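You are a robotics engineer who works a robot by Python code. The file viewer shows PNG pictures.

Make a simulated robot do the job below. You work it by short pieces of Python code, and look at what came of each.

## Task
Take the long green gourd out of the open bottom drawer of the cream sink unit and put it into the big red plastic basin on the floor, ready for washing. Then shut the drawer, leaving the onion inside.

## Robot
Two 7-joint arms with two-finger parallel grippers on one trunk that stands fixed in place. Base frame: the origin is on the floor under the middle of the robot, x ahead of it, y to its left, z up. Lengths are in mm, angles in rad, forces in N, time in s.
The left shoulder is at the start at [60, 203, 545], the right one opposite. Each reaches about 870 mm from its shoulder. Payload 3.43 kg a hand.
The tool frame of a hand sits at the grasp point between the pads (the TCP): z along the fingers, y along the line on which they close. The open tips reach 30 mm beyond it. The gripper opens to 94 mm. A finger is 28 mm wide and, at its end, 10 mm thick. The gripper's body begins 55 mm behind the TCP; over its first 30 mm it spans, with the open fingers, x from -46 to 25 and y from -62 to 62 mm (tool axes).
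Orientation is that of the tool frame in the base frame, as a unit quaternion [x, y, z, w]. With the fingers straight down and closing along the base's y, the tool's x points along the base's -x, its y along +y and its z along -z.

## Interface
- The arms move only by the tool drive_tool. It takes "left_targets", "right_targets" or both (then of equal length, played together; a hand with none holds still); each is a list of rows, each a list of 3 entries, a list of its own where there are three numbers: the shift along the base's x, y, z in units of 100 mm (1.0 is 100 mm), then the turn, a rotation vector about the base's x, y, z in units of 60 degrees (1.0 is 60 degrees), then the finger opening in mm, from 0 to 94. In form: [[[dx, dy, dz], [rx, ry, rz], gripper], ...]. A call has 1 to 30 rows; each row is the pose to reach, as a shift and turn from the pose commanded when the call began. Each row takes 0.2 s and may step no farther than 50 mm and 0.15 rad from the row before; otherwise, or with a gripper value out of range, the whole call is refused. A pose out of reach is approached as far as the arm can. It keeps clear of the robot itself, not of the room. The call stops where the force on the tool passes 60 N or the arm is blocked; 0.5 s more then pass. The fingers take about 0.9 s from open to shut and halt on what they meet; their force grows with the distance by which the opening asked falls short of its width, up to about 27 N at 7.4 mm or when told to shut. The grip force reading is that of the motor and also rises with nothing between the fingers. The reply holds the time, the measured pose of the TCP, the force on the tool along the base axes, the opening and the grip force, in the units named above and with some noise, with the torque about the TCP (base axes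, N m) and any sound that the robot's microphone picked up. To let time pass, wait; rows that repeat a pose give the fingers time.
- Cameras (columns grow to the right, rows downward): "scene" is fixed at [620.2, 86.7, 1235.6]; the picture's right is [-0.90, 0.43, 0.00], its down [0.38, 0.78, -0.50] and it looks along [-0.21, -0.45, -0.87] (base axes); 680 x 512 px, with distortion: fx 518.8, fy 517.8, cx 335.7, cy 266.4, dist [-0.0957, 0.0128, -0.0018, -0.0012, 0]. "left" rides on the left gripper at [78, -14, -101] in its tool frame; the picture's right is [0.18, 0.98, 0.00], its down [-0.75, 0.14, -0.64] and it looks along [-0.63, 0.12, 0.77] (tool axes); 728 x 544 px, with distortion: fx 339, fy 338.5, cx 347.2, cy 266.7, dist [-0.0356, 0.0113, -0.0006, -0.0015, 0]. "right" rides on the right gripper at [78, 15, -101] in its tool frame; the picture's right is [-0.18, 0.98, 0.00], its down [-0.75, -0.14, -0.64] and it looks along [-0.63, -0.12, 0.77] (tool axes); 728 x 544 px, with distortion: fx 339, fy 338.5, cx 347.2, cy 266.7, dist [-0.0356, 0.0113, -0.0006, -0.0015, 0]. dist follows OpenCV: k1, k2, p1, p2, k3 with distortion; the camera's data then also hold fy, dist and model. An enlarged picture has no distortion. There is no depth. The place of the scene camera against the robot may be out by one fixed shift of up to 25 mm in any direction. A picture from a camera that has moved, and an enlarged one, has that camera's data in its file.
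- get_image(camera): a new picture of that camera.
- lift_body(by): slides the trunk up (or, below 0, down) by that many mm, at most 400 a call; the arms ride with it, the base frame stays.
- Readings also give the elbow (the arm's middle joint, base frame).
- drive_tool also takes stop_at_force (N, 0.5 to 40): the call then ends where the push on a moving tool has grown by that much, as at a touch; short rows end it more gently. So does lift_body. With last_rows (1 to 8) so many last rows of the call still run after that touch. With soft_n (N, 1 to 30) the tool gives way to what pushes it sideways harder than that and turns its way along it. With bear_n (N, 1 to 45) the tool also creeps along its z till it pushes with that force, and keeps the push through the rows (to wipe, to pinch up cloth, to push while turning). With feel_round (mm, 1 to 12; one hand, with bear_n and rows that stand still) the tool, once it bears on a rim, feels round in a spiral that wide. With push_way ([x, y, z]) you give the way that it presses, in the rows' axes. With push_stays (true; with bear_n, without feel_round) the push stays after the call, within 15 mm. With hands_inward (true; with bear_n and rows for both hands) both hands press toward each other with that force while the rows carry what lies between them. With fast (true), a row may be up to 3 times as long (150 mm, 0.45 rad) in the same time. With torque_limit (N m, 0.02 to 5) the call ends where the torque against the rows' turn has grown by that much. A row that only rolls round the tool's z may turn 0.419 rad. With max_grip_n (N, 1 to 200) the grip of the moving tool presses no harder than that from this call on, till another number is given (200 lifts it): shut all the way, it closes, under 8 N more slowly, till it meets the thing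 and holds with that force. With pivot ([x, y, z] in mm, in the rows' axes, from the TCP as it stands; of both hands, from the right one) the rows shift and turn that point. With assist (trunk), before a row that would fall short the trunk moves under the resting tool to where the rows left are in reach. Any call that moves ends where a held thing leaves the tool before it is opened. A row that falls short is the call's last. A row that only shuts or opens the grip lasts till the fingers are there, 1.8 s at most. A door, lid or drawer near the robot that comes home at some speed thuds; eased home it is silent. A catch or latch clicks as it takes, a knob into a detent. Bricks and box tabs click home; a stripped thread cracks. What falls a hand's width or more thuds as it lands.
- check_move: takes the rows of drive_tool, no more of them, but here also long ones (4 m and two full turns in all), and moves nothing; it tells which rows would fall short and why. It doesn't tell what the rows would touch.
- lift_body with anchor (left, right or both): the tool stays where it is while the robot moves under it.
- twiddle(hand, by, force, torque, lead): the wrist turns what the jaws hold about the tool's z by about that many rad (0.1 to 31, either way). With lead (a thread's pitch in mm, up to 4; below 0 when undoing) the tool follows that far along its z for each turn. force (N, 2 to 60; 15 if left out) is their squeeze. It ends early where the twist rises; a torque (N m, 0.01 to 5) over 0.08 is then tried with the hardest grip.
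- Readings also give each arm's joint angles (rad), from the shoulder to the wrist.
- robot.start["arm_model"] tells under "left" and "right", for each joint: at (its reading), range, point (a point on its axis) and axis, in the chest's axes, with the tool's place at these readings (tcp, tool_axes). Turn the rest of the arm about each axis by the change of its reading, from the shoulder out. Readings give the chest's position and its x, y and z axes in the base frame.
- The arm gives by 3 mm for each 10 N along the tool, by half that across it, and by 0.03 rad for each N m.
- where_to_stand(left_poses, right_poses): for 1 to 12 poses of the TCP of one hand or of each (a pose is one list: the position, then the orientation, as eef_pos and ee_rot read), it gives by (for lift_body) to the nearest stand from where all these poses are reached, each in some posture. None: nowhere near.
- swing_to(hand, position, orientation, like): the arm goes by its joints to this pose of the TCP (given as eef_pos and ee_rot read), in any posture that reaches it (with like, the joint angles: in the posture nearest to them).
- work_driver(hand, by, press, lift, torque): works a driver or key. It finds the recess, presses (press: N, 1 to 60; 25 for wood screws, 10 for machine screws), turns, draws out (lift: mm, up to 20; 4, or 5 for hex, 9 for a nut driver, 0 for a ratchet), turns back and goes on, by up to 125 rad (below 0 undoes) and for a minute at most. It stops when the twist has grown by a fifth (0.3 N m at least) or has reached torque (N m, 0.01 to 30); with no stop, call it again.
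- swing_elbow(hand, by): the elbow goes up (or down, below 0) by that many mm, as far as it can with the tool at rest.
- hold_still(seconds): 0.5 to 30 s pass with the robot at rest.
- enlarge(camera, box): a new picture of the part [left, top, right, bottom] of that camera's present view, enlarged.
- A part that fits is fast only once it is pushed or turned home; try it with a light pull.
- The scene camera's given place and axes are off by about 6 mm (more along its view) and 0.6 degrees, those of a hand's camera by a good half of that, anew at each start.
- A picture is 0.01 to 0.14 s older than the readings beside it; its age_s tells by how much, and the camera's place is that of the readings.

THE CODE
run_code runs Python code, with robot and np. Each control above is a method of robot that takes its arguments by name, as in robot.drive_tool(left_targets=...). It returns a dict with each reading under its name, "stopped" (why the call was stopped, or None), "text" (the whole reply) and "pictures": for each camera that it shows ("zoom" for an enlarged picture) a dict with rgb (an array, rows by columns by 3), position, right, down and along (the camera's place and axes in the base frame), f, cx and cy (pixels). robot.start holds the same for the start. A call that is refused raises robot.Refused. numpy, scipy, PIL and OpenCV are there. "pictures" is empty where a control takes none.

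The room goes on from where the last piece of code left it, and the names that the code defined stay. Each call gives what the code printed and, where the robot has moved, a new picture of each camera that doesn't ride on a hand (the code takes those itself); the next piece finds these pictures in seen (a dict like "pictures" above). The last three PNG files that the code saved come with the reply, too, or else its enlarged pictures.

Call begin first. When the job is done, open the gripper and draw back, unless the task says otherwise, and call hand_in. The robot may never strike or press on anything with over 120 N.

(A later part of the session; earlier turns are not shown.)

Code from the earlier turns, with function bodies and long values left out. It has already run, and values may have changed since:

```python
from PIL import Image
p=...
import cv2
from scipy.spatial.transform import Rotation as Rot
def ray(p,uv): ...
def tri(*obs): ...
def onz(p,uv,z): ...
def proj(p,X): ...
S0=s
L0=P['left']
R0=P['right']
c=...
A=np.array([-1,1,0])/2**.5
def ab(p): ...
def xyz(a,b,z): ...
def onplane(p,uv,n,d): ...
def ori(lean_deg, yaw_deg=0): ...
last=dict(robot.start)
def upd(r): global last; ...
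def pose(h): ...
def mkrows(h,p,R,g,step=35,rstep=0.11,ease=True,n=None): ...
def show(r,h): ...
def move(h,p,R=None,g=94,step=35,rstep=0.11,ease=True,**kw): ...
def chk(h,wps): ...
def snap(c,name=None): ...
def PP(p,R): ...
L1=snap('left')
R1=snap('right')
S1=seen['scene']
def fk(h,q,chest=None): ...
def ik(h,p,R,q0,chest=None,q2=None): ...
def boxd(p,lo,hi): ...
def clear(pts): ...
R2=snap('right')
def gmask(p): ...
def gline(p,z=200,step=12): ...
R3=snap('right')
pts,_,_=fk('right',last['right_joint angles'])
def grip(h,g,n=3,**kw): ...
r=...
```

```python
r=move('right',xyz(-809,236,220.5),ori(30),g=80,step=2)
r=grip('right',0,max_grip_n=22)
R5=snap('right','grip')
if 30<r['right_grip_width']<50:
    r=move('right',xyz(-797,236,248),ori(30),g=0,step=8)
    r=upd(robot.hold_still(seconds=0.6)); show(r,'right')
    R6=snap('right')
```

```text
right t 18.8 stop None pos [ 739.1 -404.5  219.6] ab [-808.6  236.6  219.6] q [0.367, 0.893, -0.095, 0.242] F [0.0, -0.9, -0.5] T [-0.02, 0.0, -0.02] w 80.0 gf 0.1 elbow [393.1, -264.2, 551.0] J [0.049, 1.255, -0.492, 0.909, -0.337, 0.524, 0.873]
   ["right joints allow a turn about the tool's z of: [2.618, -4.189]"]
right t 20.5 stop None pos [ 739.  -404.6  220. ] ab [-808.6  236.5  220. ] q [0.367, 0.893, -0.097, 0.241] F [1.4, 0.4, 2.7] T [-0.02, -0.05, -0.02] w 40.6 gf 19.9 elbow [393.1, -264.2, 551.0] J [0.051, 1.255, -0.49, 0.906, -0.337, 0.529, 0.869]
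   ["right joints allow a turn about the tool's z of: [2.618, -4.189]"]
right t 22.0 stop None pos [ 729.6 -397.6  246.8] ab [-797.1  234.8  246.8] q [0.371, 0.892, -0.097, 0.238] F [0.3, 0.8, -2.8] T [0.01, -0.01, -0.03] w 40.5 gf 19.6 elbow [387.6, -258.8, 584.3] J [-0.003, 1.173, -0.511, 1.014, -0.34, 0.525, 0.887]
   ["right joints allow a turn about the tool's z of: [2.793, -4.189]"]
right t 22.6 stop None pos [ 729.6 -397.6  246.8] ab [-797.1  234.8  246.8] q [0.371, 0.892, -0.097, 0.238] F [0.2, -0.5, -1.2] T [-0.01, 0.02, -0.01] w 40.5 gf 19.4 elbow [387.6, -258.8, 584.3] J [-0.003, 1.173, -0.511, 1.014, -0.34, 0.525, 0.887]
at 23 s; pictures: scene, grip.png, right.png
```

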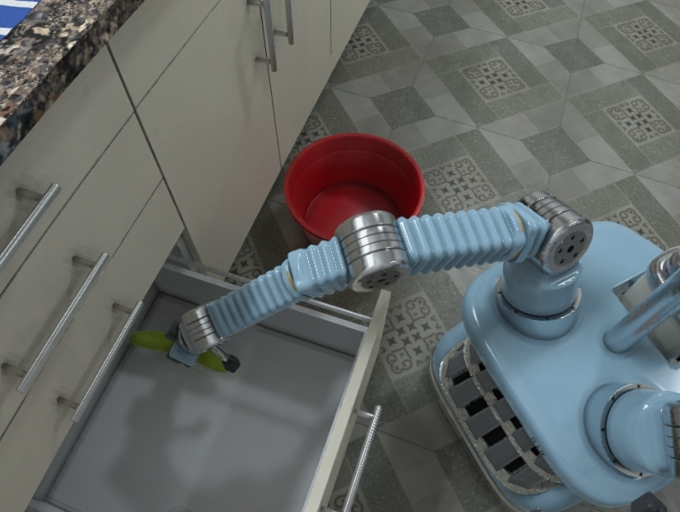

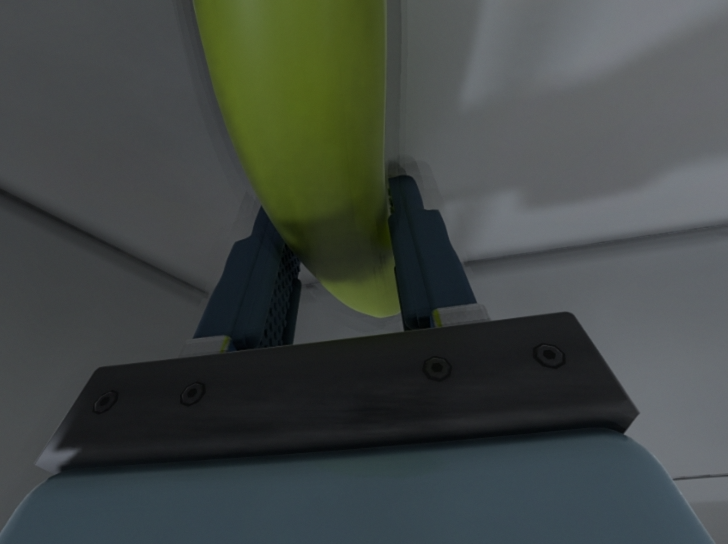

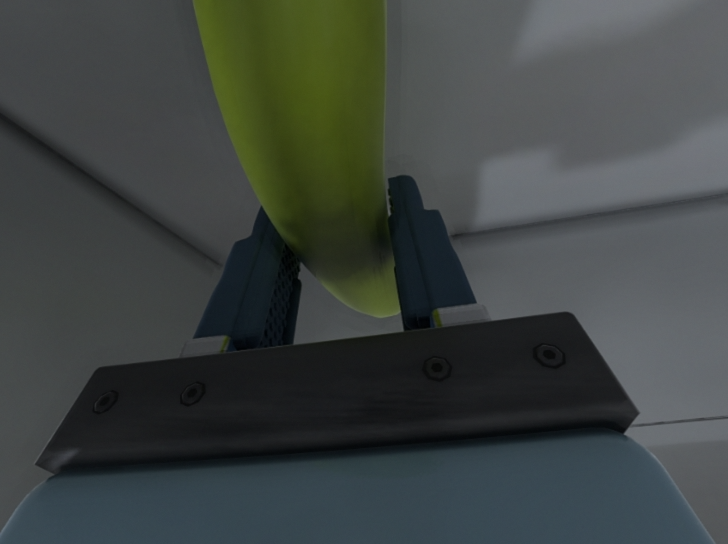

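```python
def path(h,wps,g,step=22,rstep=0.08,**kw):
    p0,R0_=pose(h); ps=[p0]+[np.array(p,float) for p,_ in wps]; Rs=[R0_]+[R for _,R in wps]
    c=[0]
    for i in range(1,len(ps)):
        c.append(c[-1]+max(np.linalg.norm(ps[i]-ps[i-1])/step,(Rs[i]*Rs[i-1].inv()).magnitude()/rstep,1e-3))
    n=int(np.ceil(c[-1]))+1; assert n<=30,n
    from scipy.spatial.transform import Slerp
    sl=Slerp(c,Rot.concatenate(Rs)); ps=np.array(ps); rows=[]
    for i in range(1,n+1):
        t=i/n; t=min(1,0.5*t+0.5*(3*t*t-2*t**3))*c[-1]
        p=np.array([np.interp(t,c,ps[:,k]) for k in range(3)])
        rows.append([((p-p0)/100).tolist(),((sl(t)*R0_.inv()).as_rotvec()/(np.pi/3)).tolist(),float(g)])
    r=upd(robot.drive_tool(**{h+'_targets':rows},**kw)); show(r,h); return r
r=path('right',[(xyz(-700,236,300),ori(30)),(xyz(-640,236,370),ori(30)),(xyz(-632,236,510),ori(30))],0,step=18)
R7=snap('right')
# basin fit from the scene picture
Sb=seen['scene']
zb=robot.enlarge(camera='scene',box=[265,120,445,270])['pictures']['zoom']
Image.fromarray(zb['rgb']).save('z.png')
```

```text
right t 27.3 stop None pos [ 614.2 -278.8  512.3] ab [-631.4  237.2  512.3] q [0.37, 0.892, -0.102, 0.237] F [0.5, -0.1, -1.1] T [0.02, 0.01, 0.01] w 40.5 gf 19.1 elbow [239.8, -190.2, 786.4] J [-0.691, 0.583, -0.817, 1.566, -0.417, 0.796, 1.007]
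   ["right joints allow a turn about the tool's z of: [2.967, -4.363]"]
at 27 s; pictures: scene, right.png, z.png
```

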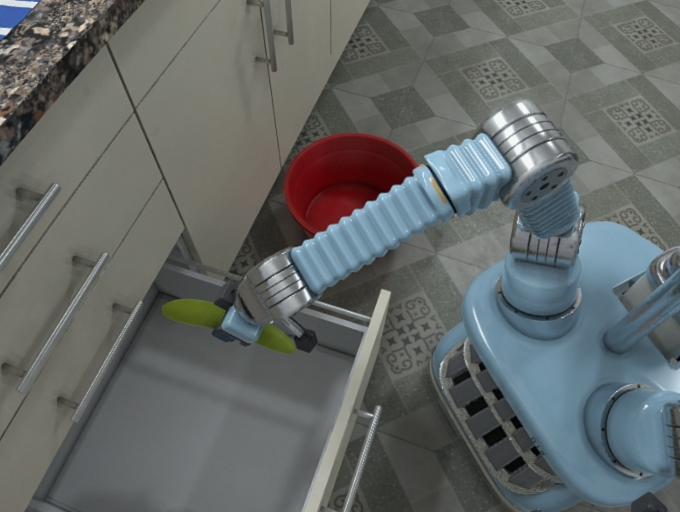

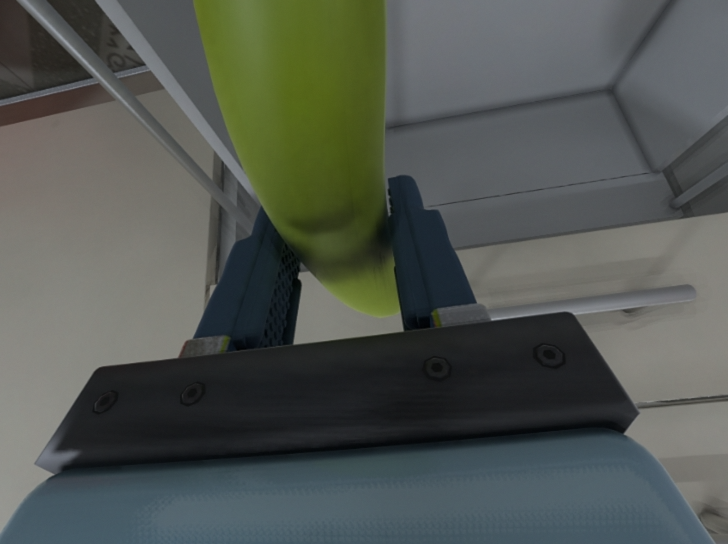

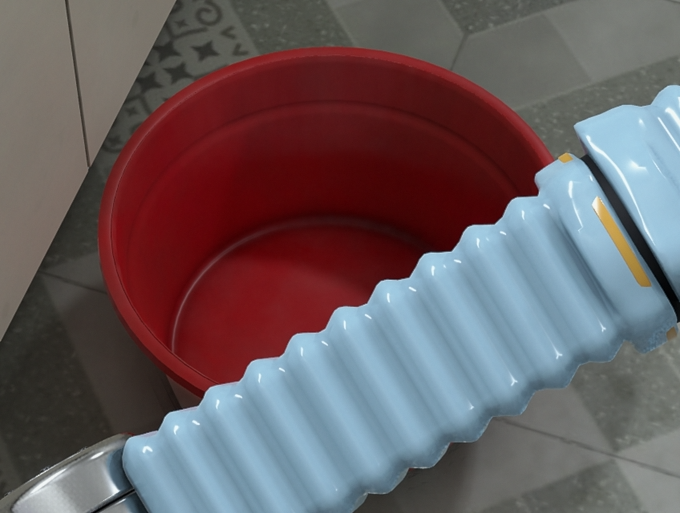

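```python
zc=robot.enlarge(camera='scene',box=[250,110,460,280])['pictures']['zoom']
import os;print(os.listdir('.'))
zimg=np.array(Image.open('005_zoom.png').convert('RGB'))
def redc(img):
    h=cv2.cvtColor(img,cv2.COLOR_RGB2HSV); m=(((h[...,0]<8)|(h[...,0]>170))&(h[...,1]>130)&(h[...,2]>35)).astype(np.uint8)
    cs,_=cv2.findContours(m,cv2.RETR_EXTERNAL,cv2.CHAIN_APPROX_NONE); return max(cs,key=cv2.contourArea)[:,0]
def circ(P2):
    P2=np.array(P2)[:,:2]; M=np.c_[2*P2,np.ones(len(P2))]; s=np.linalg.lstsq(M,(P2**2).sum(1),rcond=None)[0]; r=np.sqrt(s[2]+s[0]**2+s[1]**2)
    return np.array([s[0],s[1],r,np.std(np.linalg.norm(P2-s[:2],axis=1))])
c=redc(zimg); rim=[p for p in c[::10] if p[1]<290 and not (p[0]<235 and p[1]<170)]
for z in (140,160,180): print('rim',z,circ([onz(zc,p,z) for p in rim]))
print('bottom',circ([onz(zc,p,5) for p in [(192,330),(330,226),(473,335),(240,251),(420,252)]]))
print('base',circ([onz(zc,p,0) for p in [(330,461),(215,410),(450,415),(270,450),(400,448)]]))
c0=redc(R0['rgb']); c1=redc(R1['rgb'])
p0=[p for p in c0[::5] if p[1]>5]; p1=[p for p in c1[::5] if p[0]>3 and p[1]>190]
for z in (140,160,180): print('hand',z,circ([onz(R0,p,z) for p in p0]+[onz(R1,p,z) for p in p1]+[onz(R1,p,z) for p in [(85,150),(62,103),(30,68)]]))
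Image.fromarray(R1['rgb'][0:280,0:200]).resize((600,840),Image.LANCZOS).save('a.png')
Image.fromarray(R0['rgb'][0:120,0:320]).resize((960,360),Image.LANCZOS).save('b.png')
p,R=pose('right'); print('cam in scene',proj(seen['scene'],R7['position']),R7['position']-p)
r=robot.enlarge(camera='scene',box=[150,240,350,390]);Image.fromarray(r['pictures']['zoom']['rgb']).save('z.png'); zh=r['pictures']['zoom'];print(proj(zh,[R7['position'],p]))
```

```text
['now.json', '.link', '.new', '.mark', 'scene.png', '.shown', 'z.png', 'grip.png', 'printed.txt', 'left.png', 'pics', 'right.png']
Traceback (most recent call last):
  File "code15", line 3, in <module>
    zimg=np.array(Image.open('005_zoom.png').convert('RGB'))
                  ~~~~~~~~~~^^^^^^^^^^^^^^^^
FileNotFoundError: [Errno 2] No such file or directory: '005_zoom.png'
at 27 s; pictures: 060_zoom.png
```

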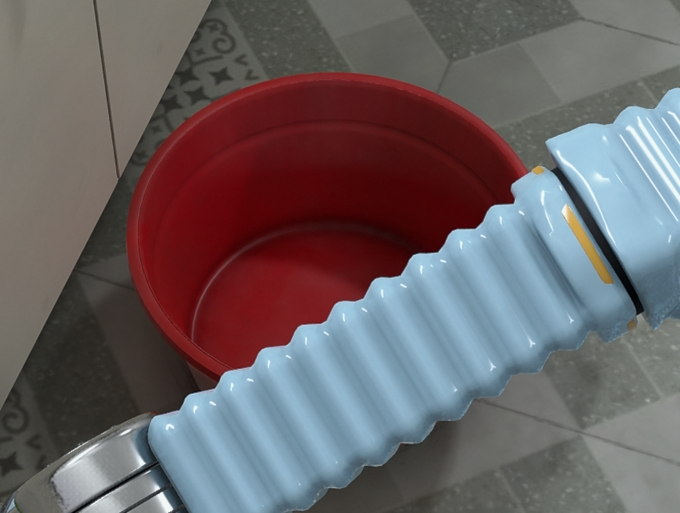

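```python
def redc(img):
    h=cv2.cvtColor(img,cv2.COLOR_RGB2HSV); m=(((h[...,0]<8)|(h[...,0]>170))&(h[...,1]>130)&(h[...,2]>35)).astype(np.uint8)
    cs,_=cv2.findContours(m,cv2.RETR_EXTERNAL,cv2.CHAIN_APPROX_NONE); return max(cs,key=cv2.contourArea)[:,0]
def circ(P2):
    P2=np.array(P2)[:,:2]; M=np.c_[2*P2,np.ones(len(P2))]; s=np.linalg.lstsq(M,(P2**2).sum(1),rcond=None)[0]; r=np.sqrt(s[2]+s[0]**2+s[1]**2)
    return np.array([s[0],s[1],r,np.std(np.linalg.norm(P2-s[:2],axis=1))])
c=redc(S0['rgb']); rim=[p for p in c[::4] if p[1]<205 and not (p[0]<322 and p[1]<163)]
for z in (140,160,180): print('rim',z,circ([onz(S0,p,z) for p in rim]+[onz(zc,(340,407),z)]))
print('bottom',circ([onz(zc,p,5) for p in [(192,330),(330,226),(473,335),(240,251),(420,252)]]))
print('base',circ([onz(zc,p,0) for p in [(330,461),(215,410),(450,415),(270,450),(400,448)]]))
c0=redc(R0['rgb']); c1=redc(R1['rgb'])
p0=[p for p in c0[::5] if p[1]>5]; p1=[p for p in c1[::5] if p[0]>3 and p[1]>190]
for z in (140,160,180): print('hand',z,circ([onz(R0,p,z) for p in p0]+[onz(R1,p,z) for p in p1]+[onz(R1,p,z) for p in [(85,150),(62,103),(30,68)]]))
Image.fromarray(R1['rgb'][0:280,0:200]).resize((600,840),Image.LANCZOS).save('a.png')
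Image.fromarray(R0['rgb'][0:120,0:320]).resize((960,360),Image.LANCZOS).save('b.png')
p,R=pose('right'); print('cam in scene',proj(seen['scene'],R7['position']),R7['position']-p)
r=robot.enlarge(camera='scene',box=[150,240,350,390]);Image.fromarray(r['pictures']['zoom']['rgb']).save('z.png'); zh=r['pictures']['zoom'];print(proj(zh,[R7['position'],p]),zh['f'])
```

```text
rim 140 [ 196.6 -683.8  186.2    1.3]
rim 160 [ 204.4 -669.8  182.8    1.3]
rim 180 [ 212.1 -655.7  179.4    1.3]
bottom [ 206.3 -659.6  136.2    0.7]
base [ 203.3 -664.   141.8    0.7]
hand 140 [ 172.6 -685.5  202.4    5.6]
hand 160 [ 178.3 -672.   198.     3.1]
hand 180 [ 185.4 -658.7  192.8    3.8]
cam in scene [[302.  333.1]] [-71.9  94.9  46.9]
[[518.9 314.1]
 [296.8 242.5]] 1734.5
at 27 s; pictures: a.png, b.png, z.png
```

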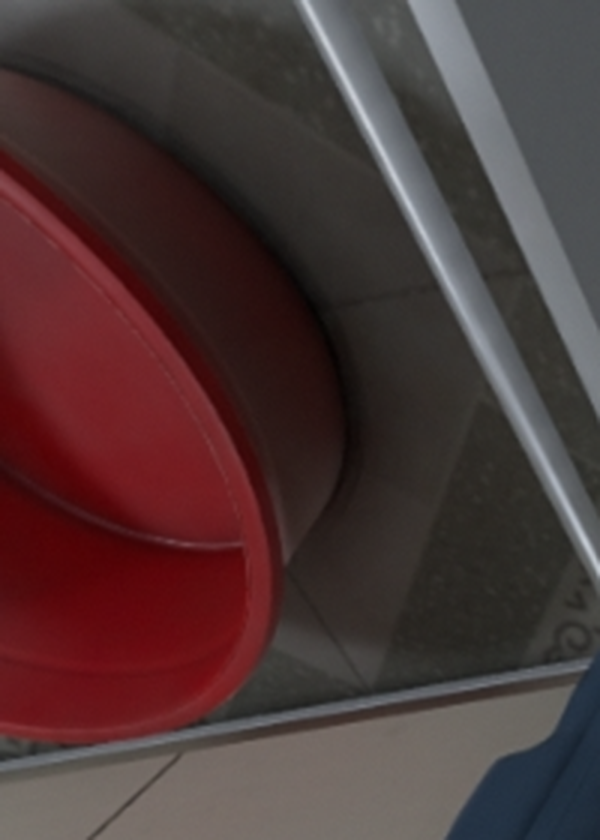

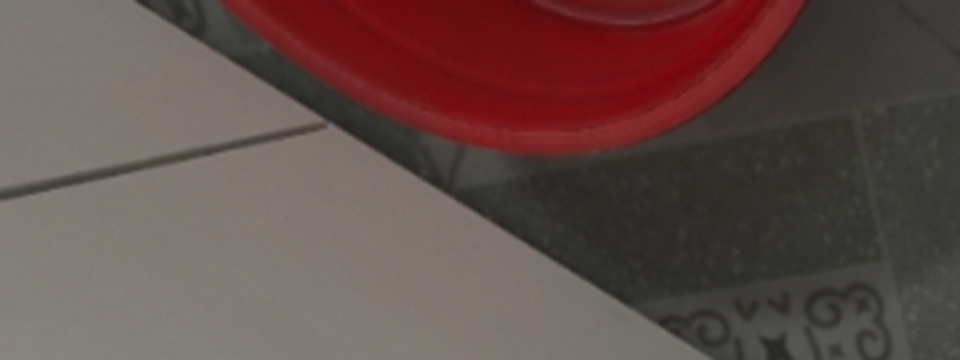

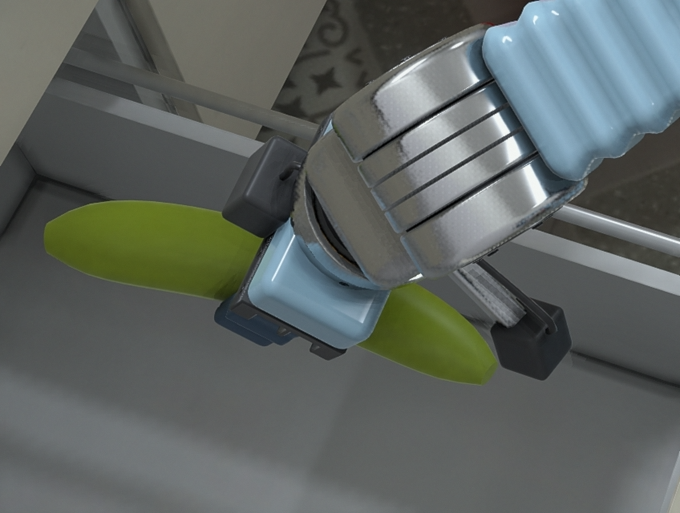

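```python
BC=np.array([198,-668,0.]); print(ab(BC))
for yaw in (0,-20):
    chk('right',[(xyz(-612,-50,510),ori(27,yaw/2)),(BC+[0,0,450],ori(20,yaw)),(BC+[0,0,250],ori(20,yaw)),(BC+[0,0,120],ori(20,yaw)),(BC+[0,0,35],ori(20,yaw))])
    q=np.array(last['right_joint angles'])
    for z in (450,250,120,35):
        q,e=ik('right',BC+[0,0,z],ori(20,yaw),q,q2=-0.5); pts,_,_=fk('right',q); print(yaw,z,round(e,1),np.round(q,2).tolist(),pts[3],pts[5])
```

```text
[-612.4 -332.3    0. ]
every row is in reach
0 450 0.0 [0.82, 0.01, -0.5, 1.87, 0.17, 0.63, -0.68] [  70.7 -355.2  804.9] [ 148.4 -618.4  642.6]
0 250 0.1 [0.95, 0.47, -0.5, 1.96, 1.27, 0.34, -1.74] [ 151.5 -452.3  714.8] [ 148.4 -618.4  442.6]
0 120 0.0 [1.0, 0.84, -0.5, 1.82, 1.9, 0.43, -2.27] [ 193.2 -500.5  605.5] [ 148.5 -618.3  312.6]
0 35 0.0 [1.04, 1.09, -0.5, 1.64, 2.06, 0.48, -2.35] [ 206.7 -512.7  522.8] [ 148.5 -618.3  227.6]
every row is in reach
-20 450 0.0 [0.75, -0.01, -0.5, 1.91, -0.12, 0.57, -0.06] [  68.6 -350.3  807.3] [ 168.4 -604.4  642.6]
-20 250 0.1 [0.89, 0.46, -0.5, 1.99, 1.32, 0.18, -1.42] [ 159.1 -445.6  719. ] [ 168.5 -604.5  442.7]
-20 120 0.0 [0.95, 0.84, -0.5, 1.85, 2.2, 0.32, -2.19] [ 205.8 -493.1  609.1] [ 168.4 -604.4  312.6]
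-20 35 0.0 [0.98, 1.09, -0.5, 1.68, 2.34, 0.38, -2.25] [ 221.3 -505.1  526. ] [ 168.4 -604.4  227.6]
at 27 s; pictures: scene
```

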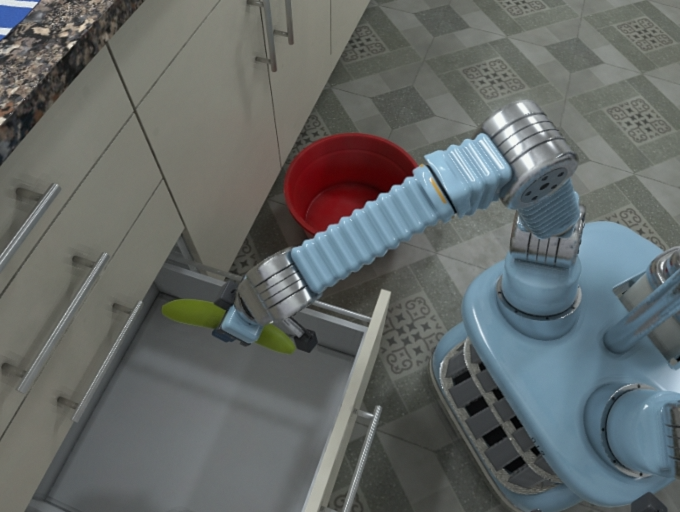

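```python
r=path('right',[(xyz(-612,-30,510),ori(26)),(BC+[0,0,400],ori(20))],0,step=23)
R8=snap('right')
```

```text
right t 33.6 stop None pos [ 198.6 -668.7  398. ] ab [-613.3 -332.4  398. ] q [0.376, 0.91, -0.066, 0.164] F [0.4, 0.7, -2.9] T [-0.01, 0.05, -0.03] w 40.5 gf 19.4 elbow [-104.4, -442.5, 684.8] J [-0.623, -0.744, -1.403, 1.934, -1.169, 0.894, 0.339]
   ["right joints allow a turn about the tool's z of: [3.491, -3.316]"]
at 34 s; pictures: scene, right.png
```

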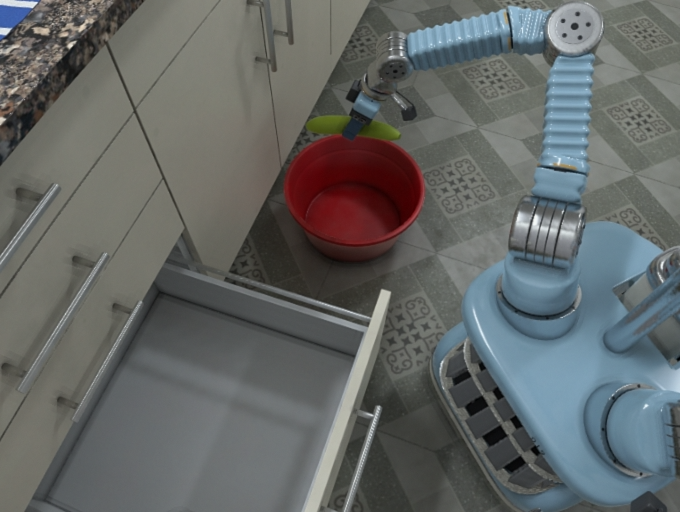

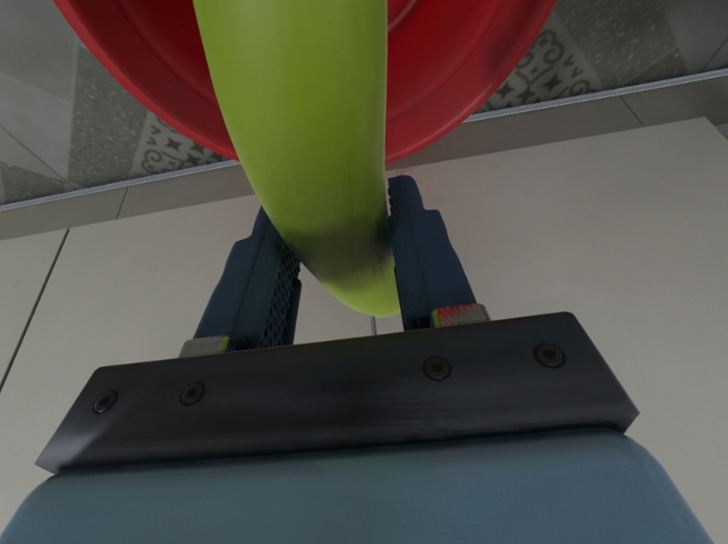

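```python
r=move('right',BC+[0,0,240],ori(20),g=0,step=22)
R9=snap('right')
def rimpts(p):
    h=cv2.cvtColor(p['rgb'],cv2.COLOR_RGB2HSV); m=(((h[...,0]<8)|(h[...,0]>170))&(h[...,1]>130)&(h[...,2]>35)); g=gmask(p); out=[]
    for x in range(2,726,6):
        ys=np.where(m[:300,x])[0]
        if len(ys)>6:
            y=ys[-1]; px=p['rgb'][y+4,x].astype(int)
            if not g[y:y+8,x].any() and px[2]<px[0]+12: out.append((x,y+.5))
    return out
a8,a9=rimpts(R8),rimpts(R9)
for z in (150,160,170,180): print(z,circ([onz(R8,p,z) for p in a8]),circ([onz(R9,p,z) for p in a9]))
```

```text
right t 36.0 stop None pos [ 197.  -667.   240.3] ab [-610.9 -332.3  240.3] q [0.376, 0.91, -0.065, 0.163] F [0.4, 0.4, -1.5] T [-0.03, 0.01, 0.0] w 40.5 gf 18.6 elbow [-90.5, -488.1, 608.7] J [-0.873, -0.901, -1.847, 1.965, -1.593, 0.658, 0.597]
   ["right joints allow a turn about the tool's z of: [2.443, -3.491]"]
150 [ 195.1 -675.1  199.1    0.4] [ 213.3 -698.7  194.4   44.2]
160 [ 193.1 -672.1  192.8    0.4] [ 208.2 -691.3  182.2   41.4]
170 [ 191.1 -669.1  186.5    0.4] [ 203.  -683.8  170.    38.6]
180 [ 189.2 -666.2  180.2    0.4] [ 197.9 -676.3  157.8   35.8]
at 36 s; pictures: scene, right.png
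```

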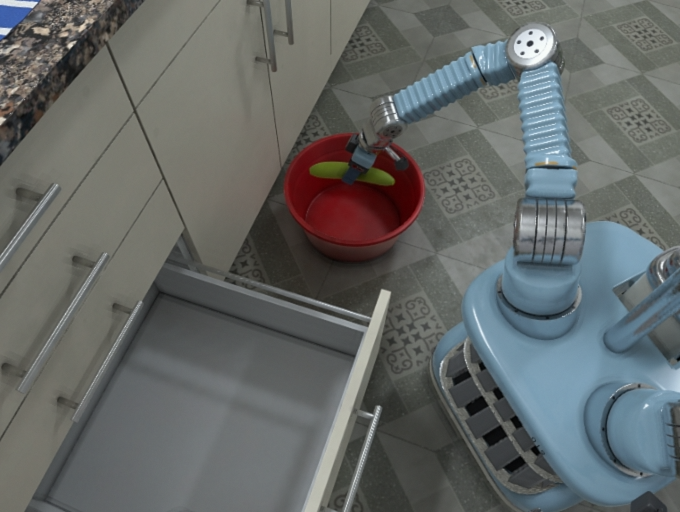

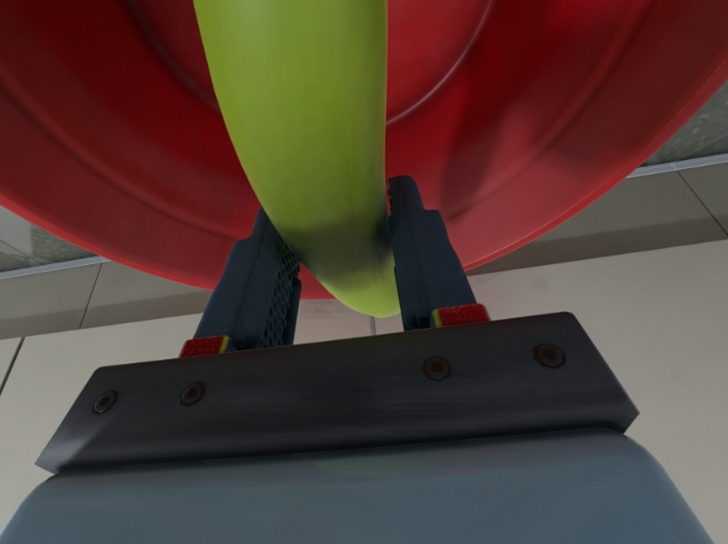

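```python
a9=[p for p in a9 if p[0]<190 or p[0]>480]
for z in (170,175,180,185): print(z,circ([onz(R8,p,z) for p in a8]),circ([onz(R9,p,z) for p in a9]))
print('bottom',circ([onz(R9,p,6) for p in [(140,20),(165,62),(215,108),(390,124),(440,87),(475,40),(491,2)]]))
BC=np.array([190,-666,0.])
r=move('right',BC+[0,0,150],ori(20),g=0,step=15)
r=move('right',BC+[0,0,90],ori(20),g=0,step=10,stop_at_force=4)
R10=snap('right')
r=robot.enlarge(camera='scene',box=[265,120,445,270]);Image.fromarray(r['pictures']['zoom']['rgb']).save('z.png')
```

```text
170 [ 191.1 -669.1  186.5    0.4] [ 190.2 -669.1  189.2    0.4]
175 [ 190.1 -667.7  183.4    0.4] [ 188.  -665.8  182.4    0.4]
180 [ 189.2 -666.2  180.2    0.4] [ 185.9 -662.6  175.6    0.4]
185 [ 188.2 -664.7  177.1    0.4] [ 183.8 -659.4  168.8    0.4]
bottom [ 192.2 -671.8  137.9    0.9]
right t 38.4 stop None pos [ 191.6 -666.6  150.9] ab [-606.8 -335.9  150.9] q [0.377, 0.911, -0.067, 0.155] F [0.2, 0.3, -1.9] T [0.0, 0.02, 0.02] w 40.5 gf 19.3 elbow [-87.5, -512.4, 541.1] J [-0.976, -1.077, -2.014, 1.883, -1.852, 0.623, 0.712]
   ["right joints allow a turn about the tool's z of: [2.443, -4.014]"]
right t 41.2 stop None pos [ 188.4 -666.1   89.5] ab [-604.2 -337.8   89.5] q [0.377, 0.909, -0.067, 0.162] F [0.0, -0.6, -2.0] T [0.02, 0.04, -0.02] w 40.5 gf 18.8 elbow [-87.1, -517.1, 487.4] J [-1.019, -1.222, -2.082, 1.789, -1.997, 0.595, 0.744]
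   ["right joints allow a turn about the tool's z of: [2.443, -4.189]"]
at 41 s; pictures: scene, right.png, z.png
```

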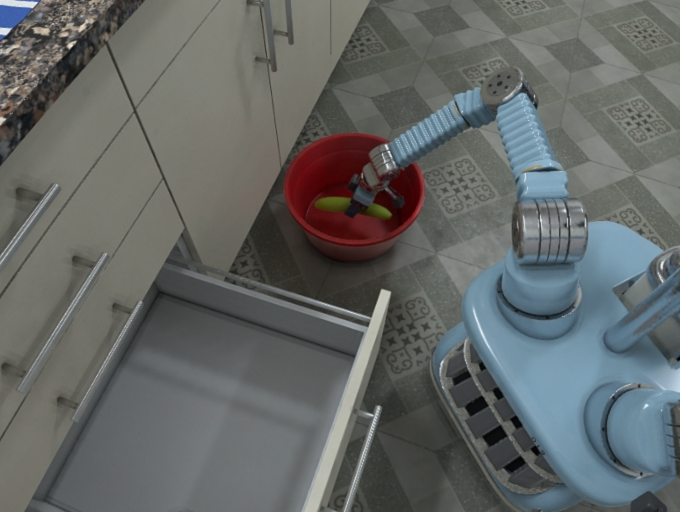

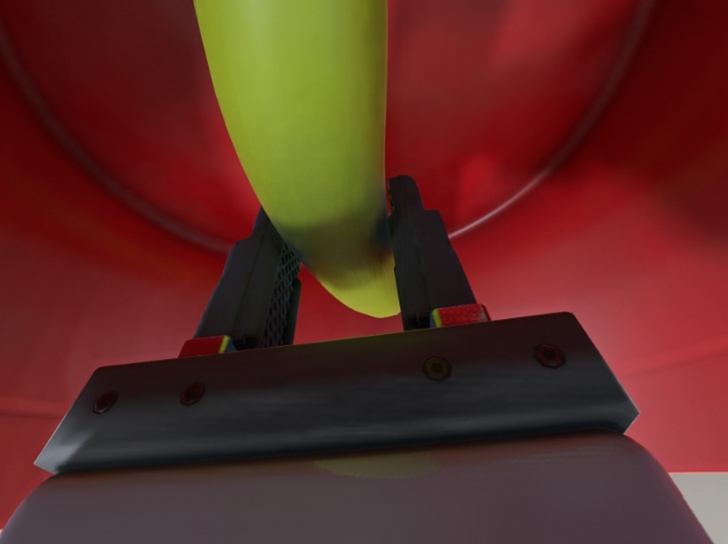

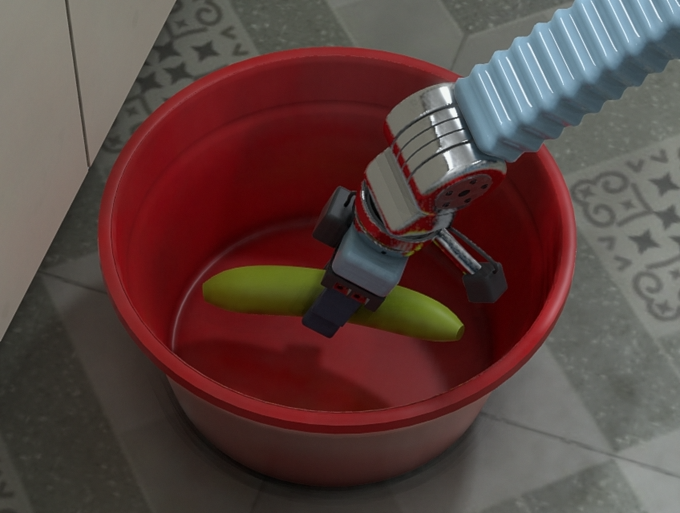

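```python
BC=np.array([191,-668,0.])
r=move('right',BC+[0,0,68],ori(25),g=0,step=8,stop_at_force=4)
if r['stopped'] is None:
    r=move('right',BC+[0,0,34],ori(25),g=0,step=3,ease=False,stop_at_force=4)
r=upd(robot.hold_still(seconds=0.6)); show(r,'right')
R11=snap('right')
r=robot.enlarge(camera='scene',box=[265,120,445,270]);Image.fromarray(r['pictures']['zoom']['rgb']).save('z.png')
```

```text
right t 42.7 stop None pos [ 192.6 -667.3   68.9] ab [-608.  -335.7   68.9] q [0.374, 0.901, -0.083, 0.203] F [0.1, 0.0, -1.6] T [0.04, 0.0, 0.02] w 40.5 gf 19.2 elbow [-95.7, -509.4, 455.8] J [-0.988, -1.328, -2.065, 1.775, -2.206, 0.565, 0.827]
   ["right joints allow a turn about the tool's z of: [2.269, -4.712]"]
right t 45.8 stop stopped in row 12 (right hand): the force on the tool changed by as much as was asked; the commanded pose now lies on the row's line, as far along as the tool got pos [ 191.3 -668.4   37.7] ab [-607.9 -337.4   37.7] q [0.374, 0.902, -0.083, 0.198] F [0.1, 0.9, 0.0] T [-0.01, -0.05, 0.0] w 40.5 gf 19.8 elbow [-85.0, -510.7, 442.2] J [-1.042, -1.344, -2.149, 1.702, -2.243, 0.504, 0.874]
   ["right joints allow a turn about the tool's z of: [2.269, -4.538]", "stopped in row 12 (right hand): the force on the tool changed by as much as was asked; the commanded pose now lies on the row's line, as far along as the tool got"]
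right t 46.4 stop None pos [ 191.4 -668.4   37.7] ab [-608.  -337.3   37.7] q [0.374, 0.902, -0.083, 0.198] F [-0.6, 0.1, -0.5] T [-0.02, -0.04, -0.01] w 40.5 gf 19.2 elbow [-83.9, -513.2, 445.2] J [-1.042, -1.344, -2.149, 1.702, -2.243, 0.504, 0.874]
at 46 s; pictures: scene, right.png, z.png
```

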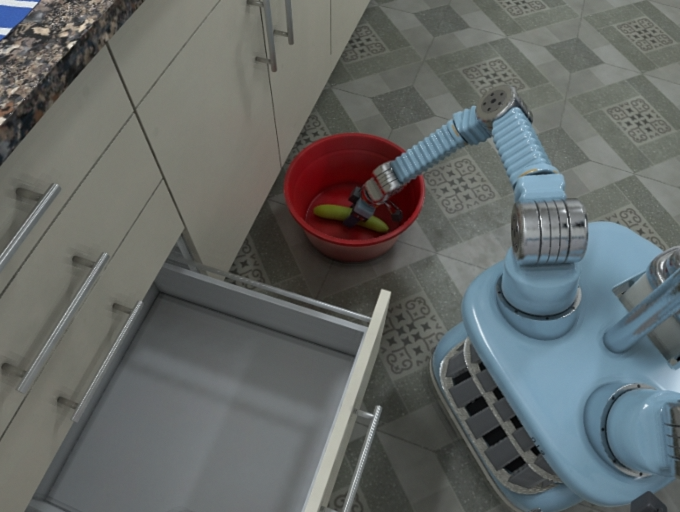

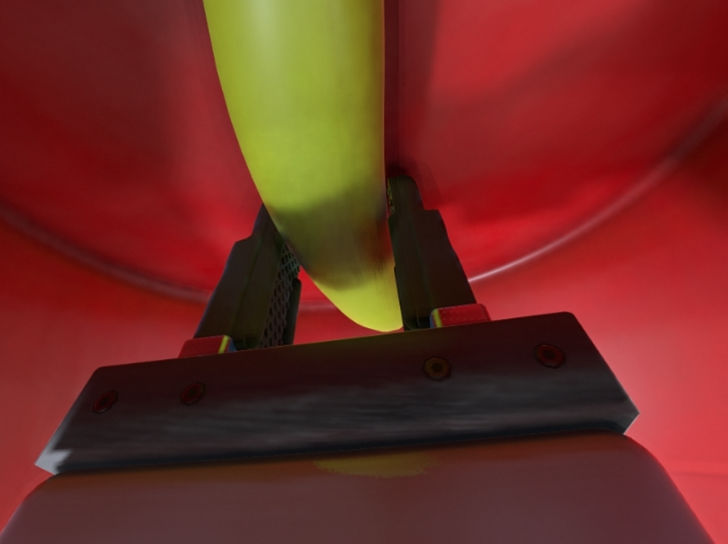

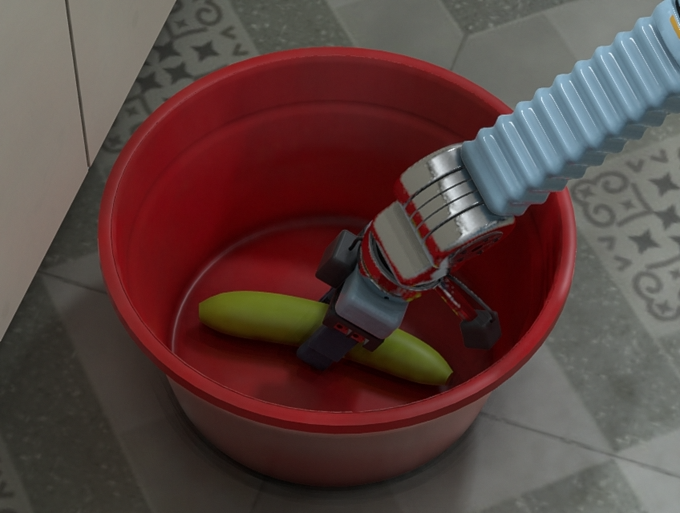

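```python
rows=[[[0,0,0.01],[0,0,0],g] for g in (44,50,58,66,75,75,75)]
r=upd(robot.drive_tool(right_targets=rows)); show(r,'right')
r=path('right',[(BC+[3,-3,100],ori(22)),(BC+[0,0,330],ori(20))],75,step=20)
R12=snap('right')
r=robot.enlarge(camera='scene',box=[265,120,445,270]);Image.fromarray(r['pictures']['zoom']['rgb']).save('z.png')
r=robot.enlarge(camera='scene',box=[280,370,440,512]);zd=r['pictures']['zoom'];Image.fromarray(zd['rgb']).save('z2.png')
for uvs,uvl in [((378,407),(69,58)),((358,413),(72,92))]:
    x,e=tri((S1,uvs),(L1,uvl));print(ab(x),e)
for uv0,uv1 in [((408,186),None)]:
    print(ab(onplane(L0,uv0,A,-388)))
x,e=tri((L0,(272,47)),(L1,(72,92)));print(ab(x),e)
```

```text
right t 48.0 stop None pos [ 190.9 -666.9   39.3] ab [-606.6 -336.6   39.3] q [0.373, 0.903, -0.082, 0.196] F [-0.5, 0.9, 0.2] T [-0.02, -0.02, 0.01] w 75.0 gf 0.1 elbow [-82.1, -512.2, 442.8] J [-1.045, -1.339, -2.149, 1.705, -2.232, 0.508, 0.873]
   ["right joints allow a turn about the tool's z of: [2.269, -4.712]"]
right t 51.8 stop None pos [ 191.8 -670.2  328.4] ab [-609.5 -338.3  328.4] q [0.378, 0.91, -0.065, 0.16] F [0.0, -0.4, 0.1] T [-0.01, 0.02, 0.03] w 75.0 gf 0.1 elbow [-86.3, -455.1, 677.9] J [-0.716, -0.703, -1.669, 1.972, -1.232, 0.679, 0.377]
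   ["right joints allow a turn about the tool's z of: [3.491, -3.491]"]
[-383.2  266.7  379.3] [3.1 3.1]
[-411.5  286.5  380.4] [3.9 3.9]
[-388.   510.3  303.6]
[-414.1  283.   378.6] [1.1 1.1]
at 52 s; pictures: scene, right.png, z.png, z2.png
```

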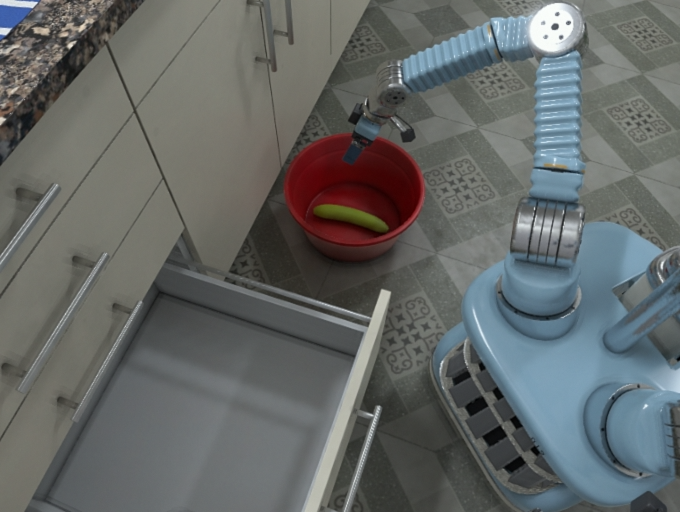

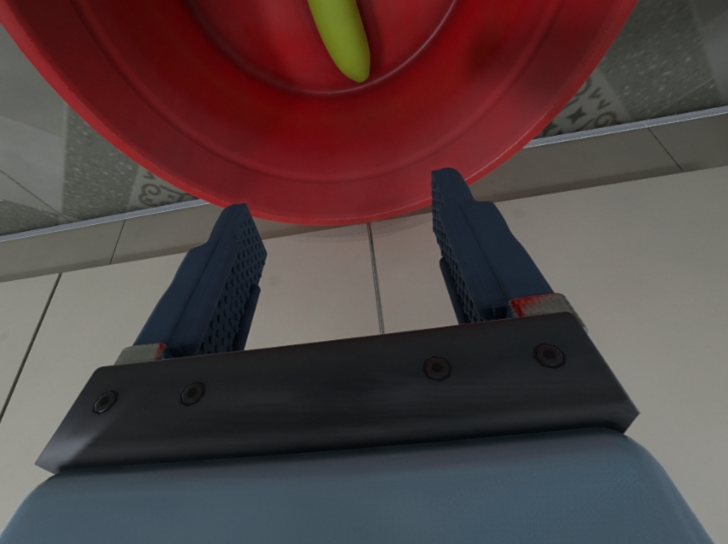

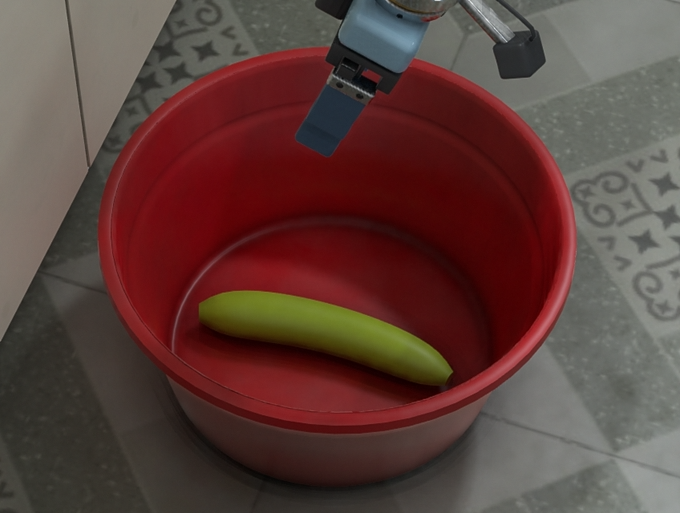

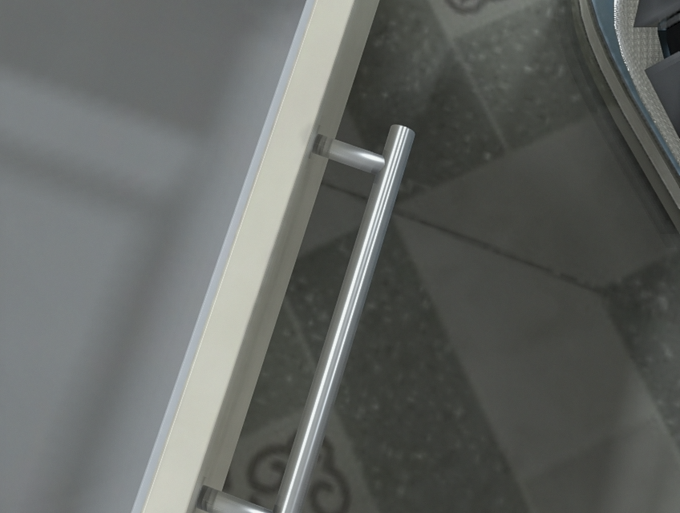

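```python
wp=[(BC+[0,0,500],ori(22)),(xyz(-520,-50,530),ori(28)),(xyz(-400,170,540),ori(40)),(xyz(-355,215,500),ori(50)),(xyz(-355,215,380),ori(55)),(xyz(-600,215,380),ori(55)),(xyz(-810,215,380),ori(55))]
chk('right',wp)
r=path('right',wp[:2],0,step=28)
print(last['chest position'],last['left_eef_pos'],last['left_elbow'])
```

```text
every row is in reach
right t 56.0 stop None pos [ 331.  -402.5  531.4] ab [-518.7  -50.6  531.4] q [0.373, 0.895, -0.095, 0.226] F [0.8, 0.5, 0.2] T [0.0, -0.02, 0.0] w 0.2 gf 16.8 elbow [-47.8, -344.8, 788.1] J [-0.206, -0.433, -0.305, 2.344, -0.979, 0.956, 1.112]
   ["right joints allow a turn about the tool's z of: [3.84, -4.363]"]
[0.2, -0.2, 493.4] [429.4, 200.5, 630.7] [126.0, 298.9, 820.9]
at 56 s; pictures: scene
```

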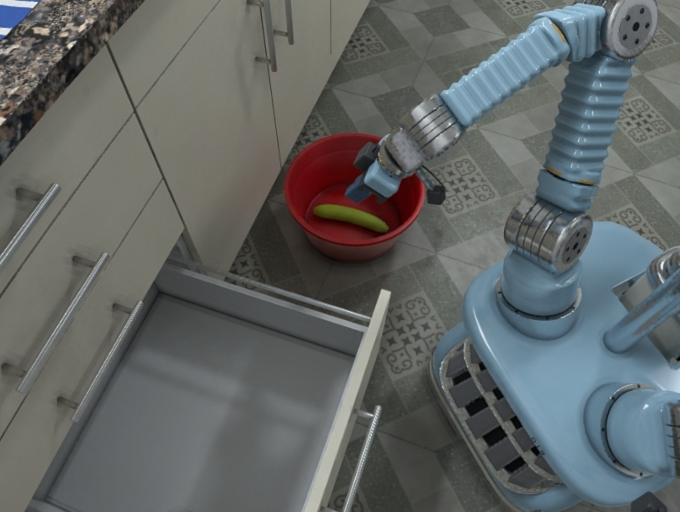

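```python
r=path('right',wp[2:4],0,step=25)
R13=snap('right','r1')
if r['stopped'] is None and np.linalg.norm(np.array(r['right_eef_pos'])-wp[3][0])<8:
    r=path('right',wp[4:5],0,step=18)
    R14=snap('right')
```

```text
right t 59.9 stop None pos [402.1 -98.7 500.1] ab [-354.1  214.5  500.1] q [0.346, 0.838, -0.161, 0.39] F [-0.2, -0.5, 0.4] T [0.0, 0.02, -0.04] w 0.2 gf 17.5 elbow [178.0, -223.1, 817.8] J [-0.576, 0.346, 0.279, 2.278, -1.232, 1.37, 2.358]
   ["right joints allow a turn about the tool's z of: [0.698, -5.411]"]
right t 61.9 stop None pos [403.4 -99.7 378.4] ab [-355.7  214.7  378.4] q [0.339, 0.82, -0.178, 0.426] F [0.1, 0.6, 0.4] T [0.0, 0.04, 0.04] w 0.2 gf 17.0 elbow [261.6, -146.1, 766.1] J [-0.599, 0.702, 0.168, 2.374, -1.492, 1.337, 2.812]
   ["right joints allow a turn about the tool's z of: [0.175, -5.76]"]
at 62 s; pictures: scene, r1.png, right.png
```

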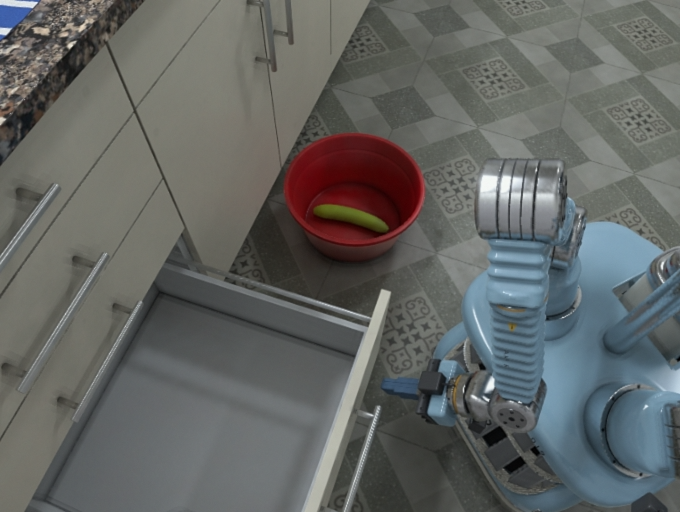

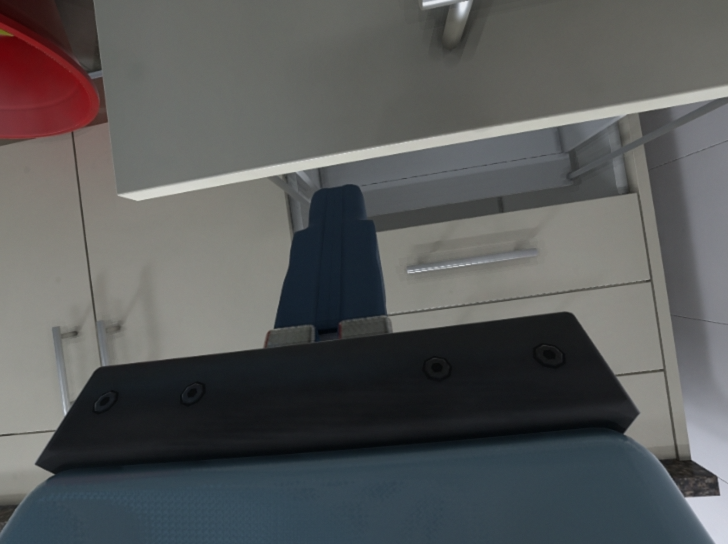

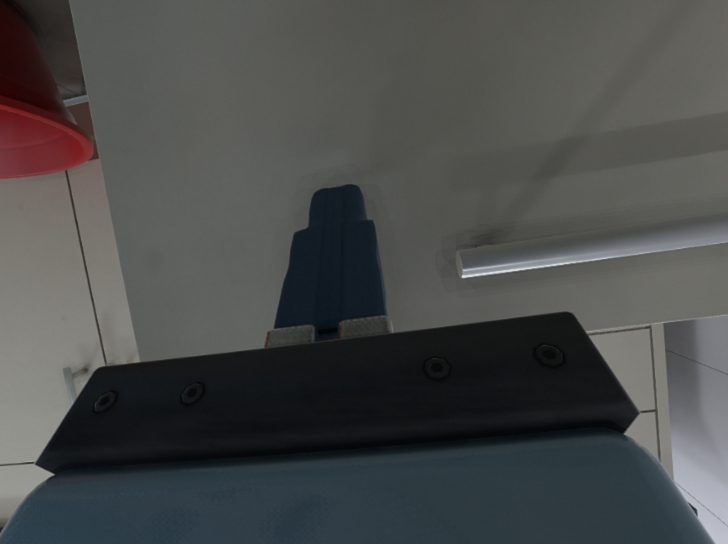

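```python
r=move('right',xyz(-560,215,380),ori(55),g=0,step=12,stop_at_force=25)
R15=snap('right'); L2=snap('left')
```

```text
right t 70.5 stop None pos [ 548.9 -242.7  379.1] ab [-559.7  216.5  379.1] q [0.338, 0.821, -0.177, 0.424] F [-3.8, 1.7, -0.6] T [0.05, 0.04, -0.03] w 0.2 gf 17.5 elbow [279.8, -238.7, 755.6] J [-0.257, 0.609, -0.065, 2.159, -1.864, 1.045, 2.508]
   ["right joints allow a turn about the tool's z of: [0.524, -5.585]"]
at 71 s; pictures: scene, right.png, left.png
```

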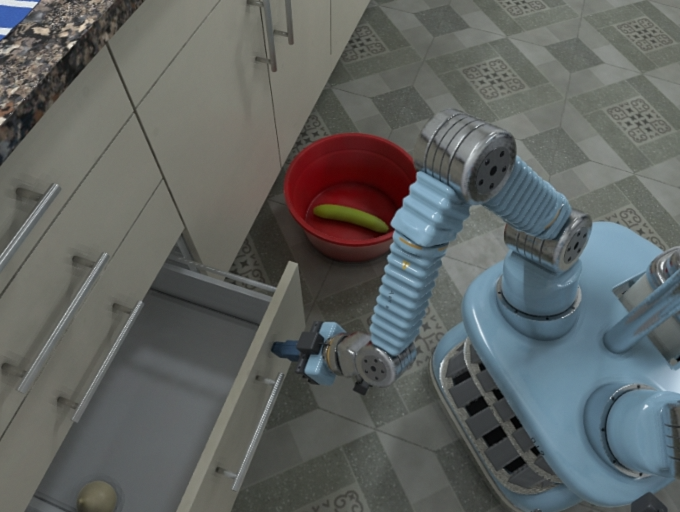

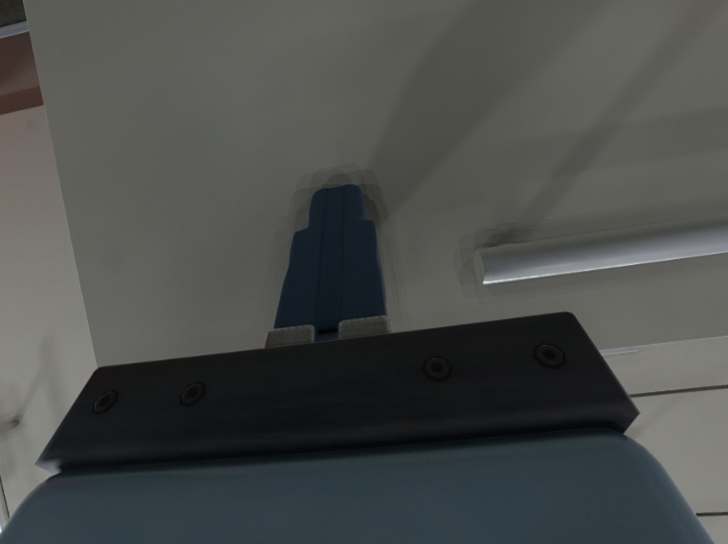

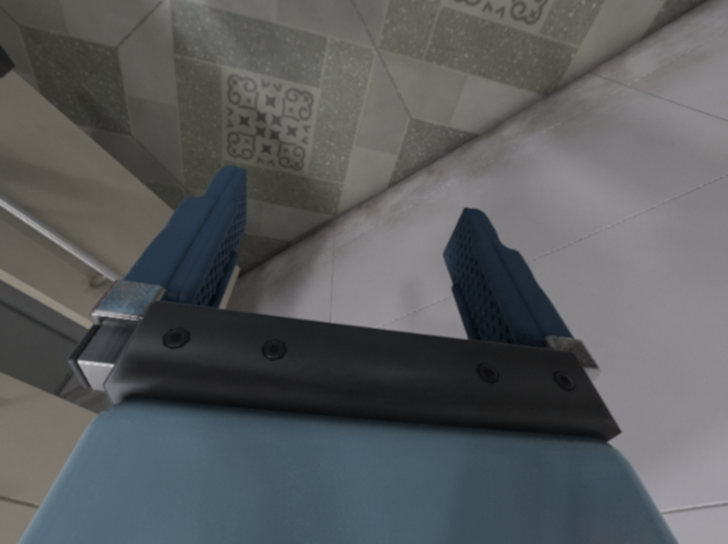

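```python
r=move('right',xyz(-765,212,380),ori(55),g=0,step=12,stop_at_force=20)
R16=snap('right')
r=robot.enlarge(camera='scene',box=[0,180,320,512]);Image.fromarray(r['pictures']['zoom']['rgb']).save('z.png')
```

```text
right t 79.1 stop None pos [ 690.8 -390.6  381.3] ab [-764.7  212.3  381.3] q [0.338, 0.819, -0.176, 0.429] F [-1.4, 4.8, -0.4] T [0.02, 0.03, 0.05] w 0.2 gf 16.9 elbow [322.6, -287.1, 702.9] J [0.01, 0.757, -0.161, 1.593, -1.855, 0.698, 2.121]
   ["right joints allow a turn about the tool's z of: [0.873, -5.236]"]
at 79 s; pictures: scene, right.png, z.png
```

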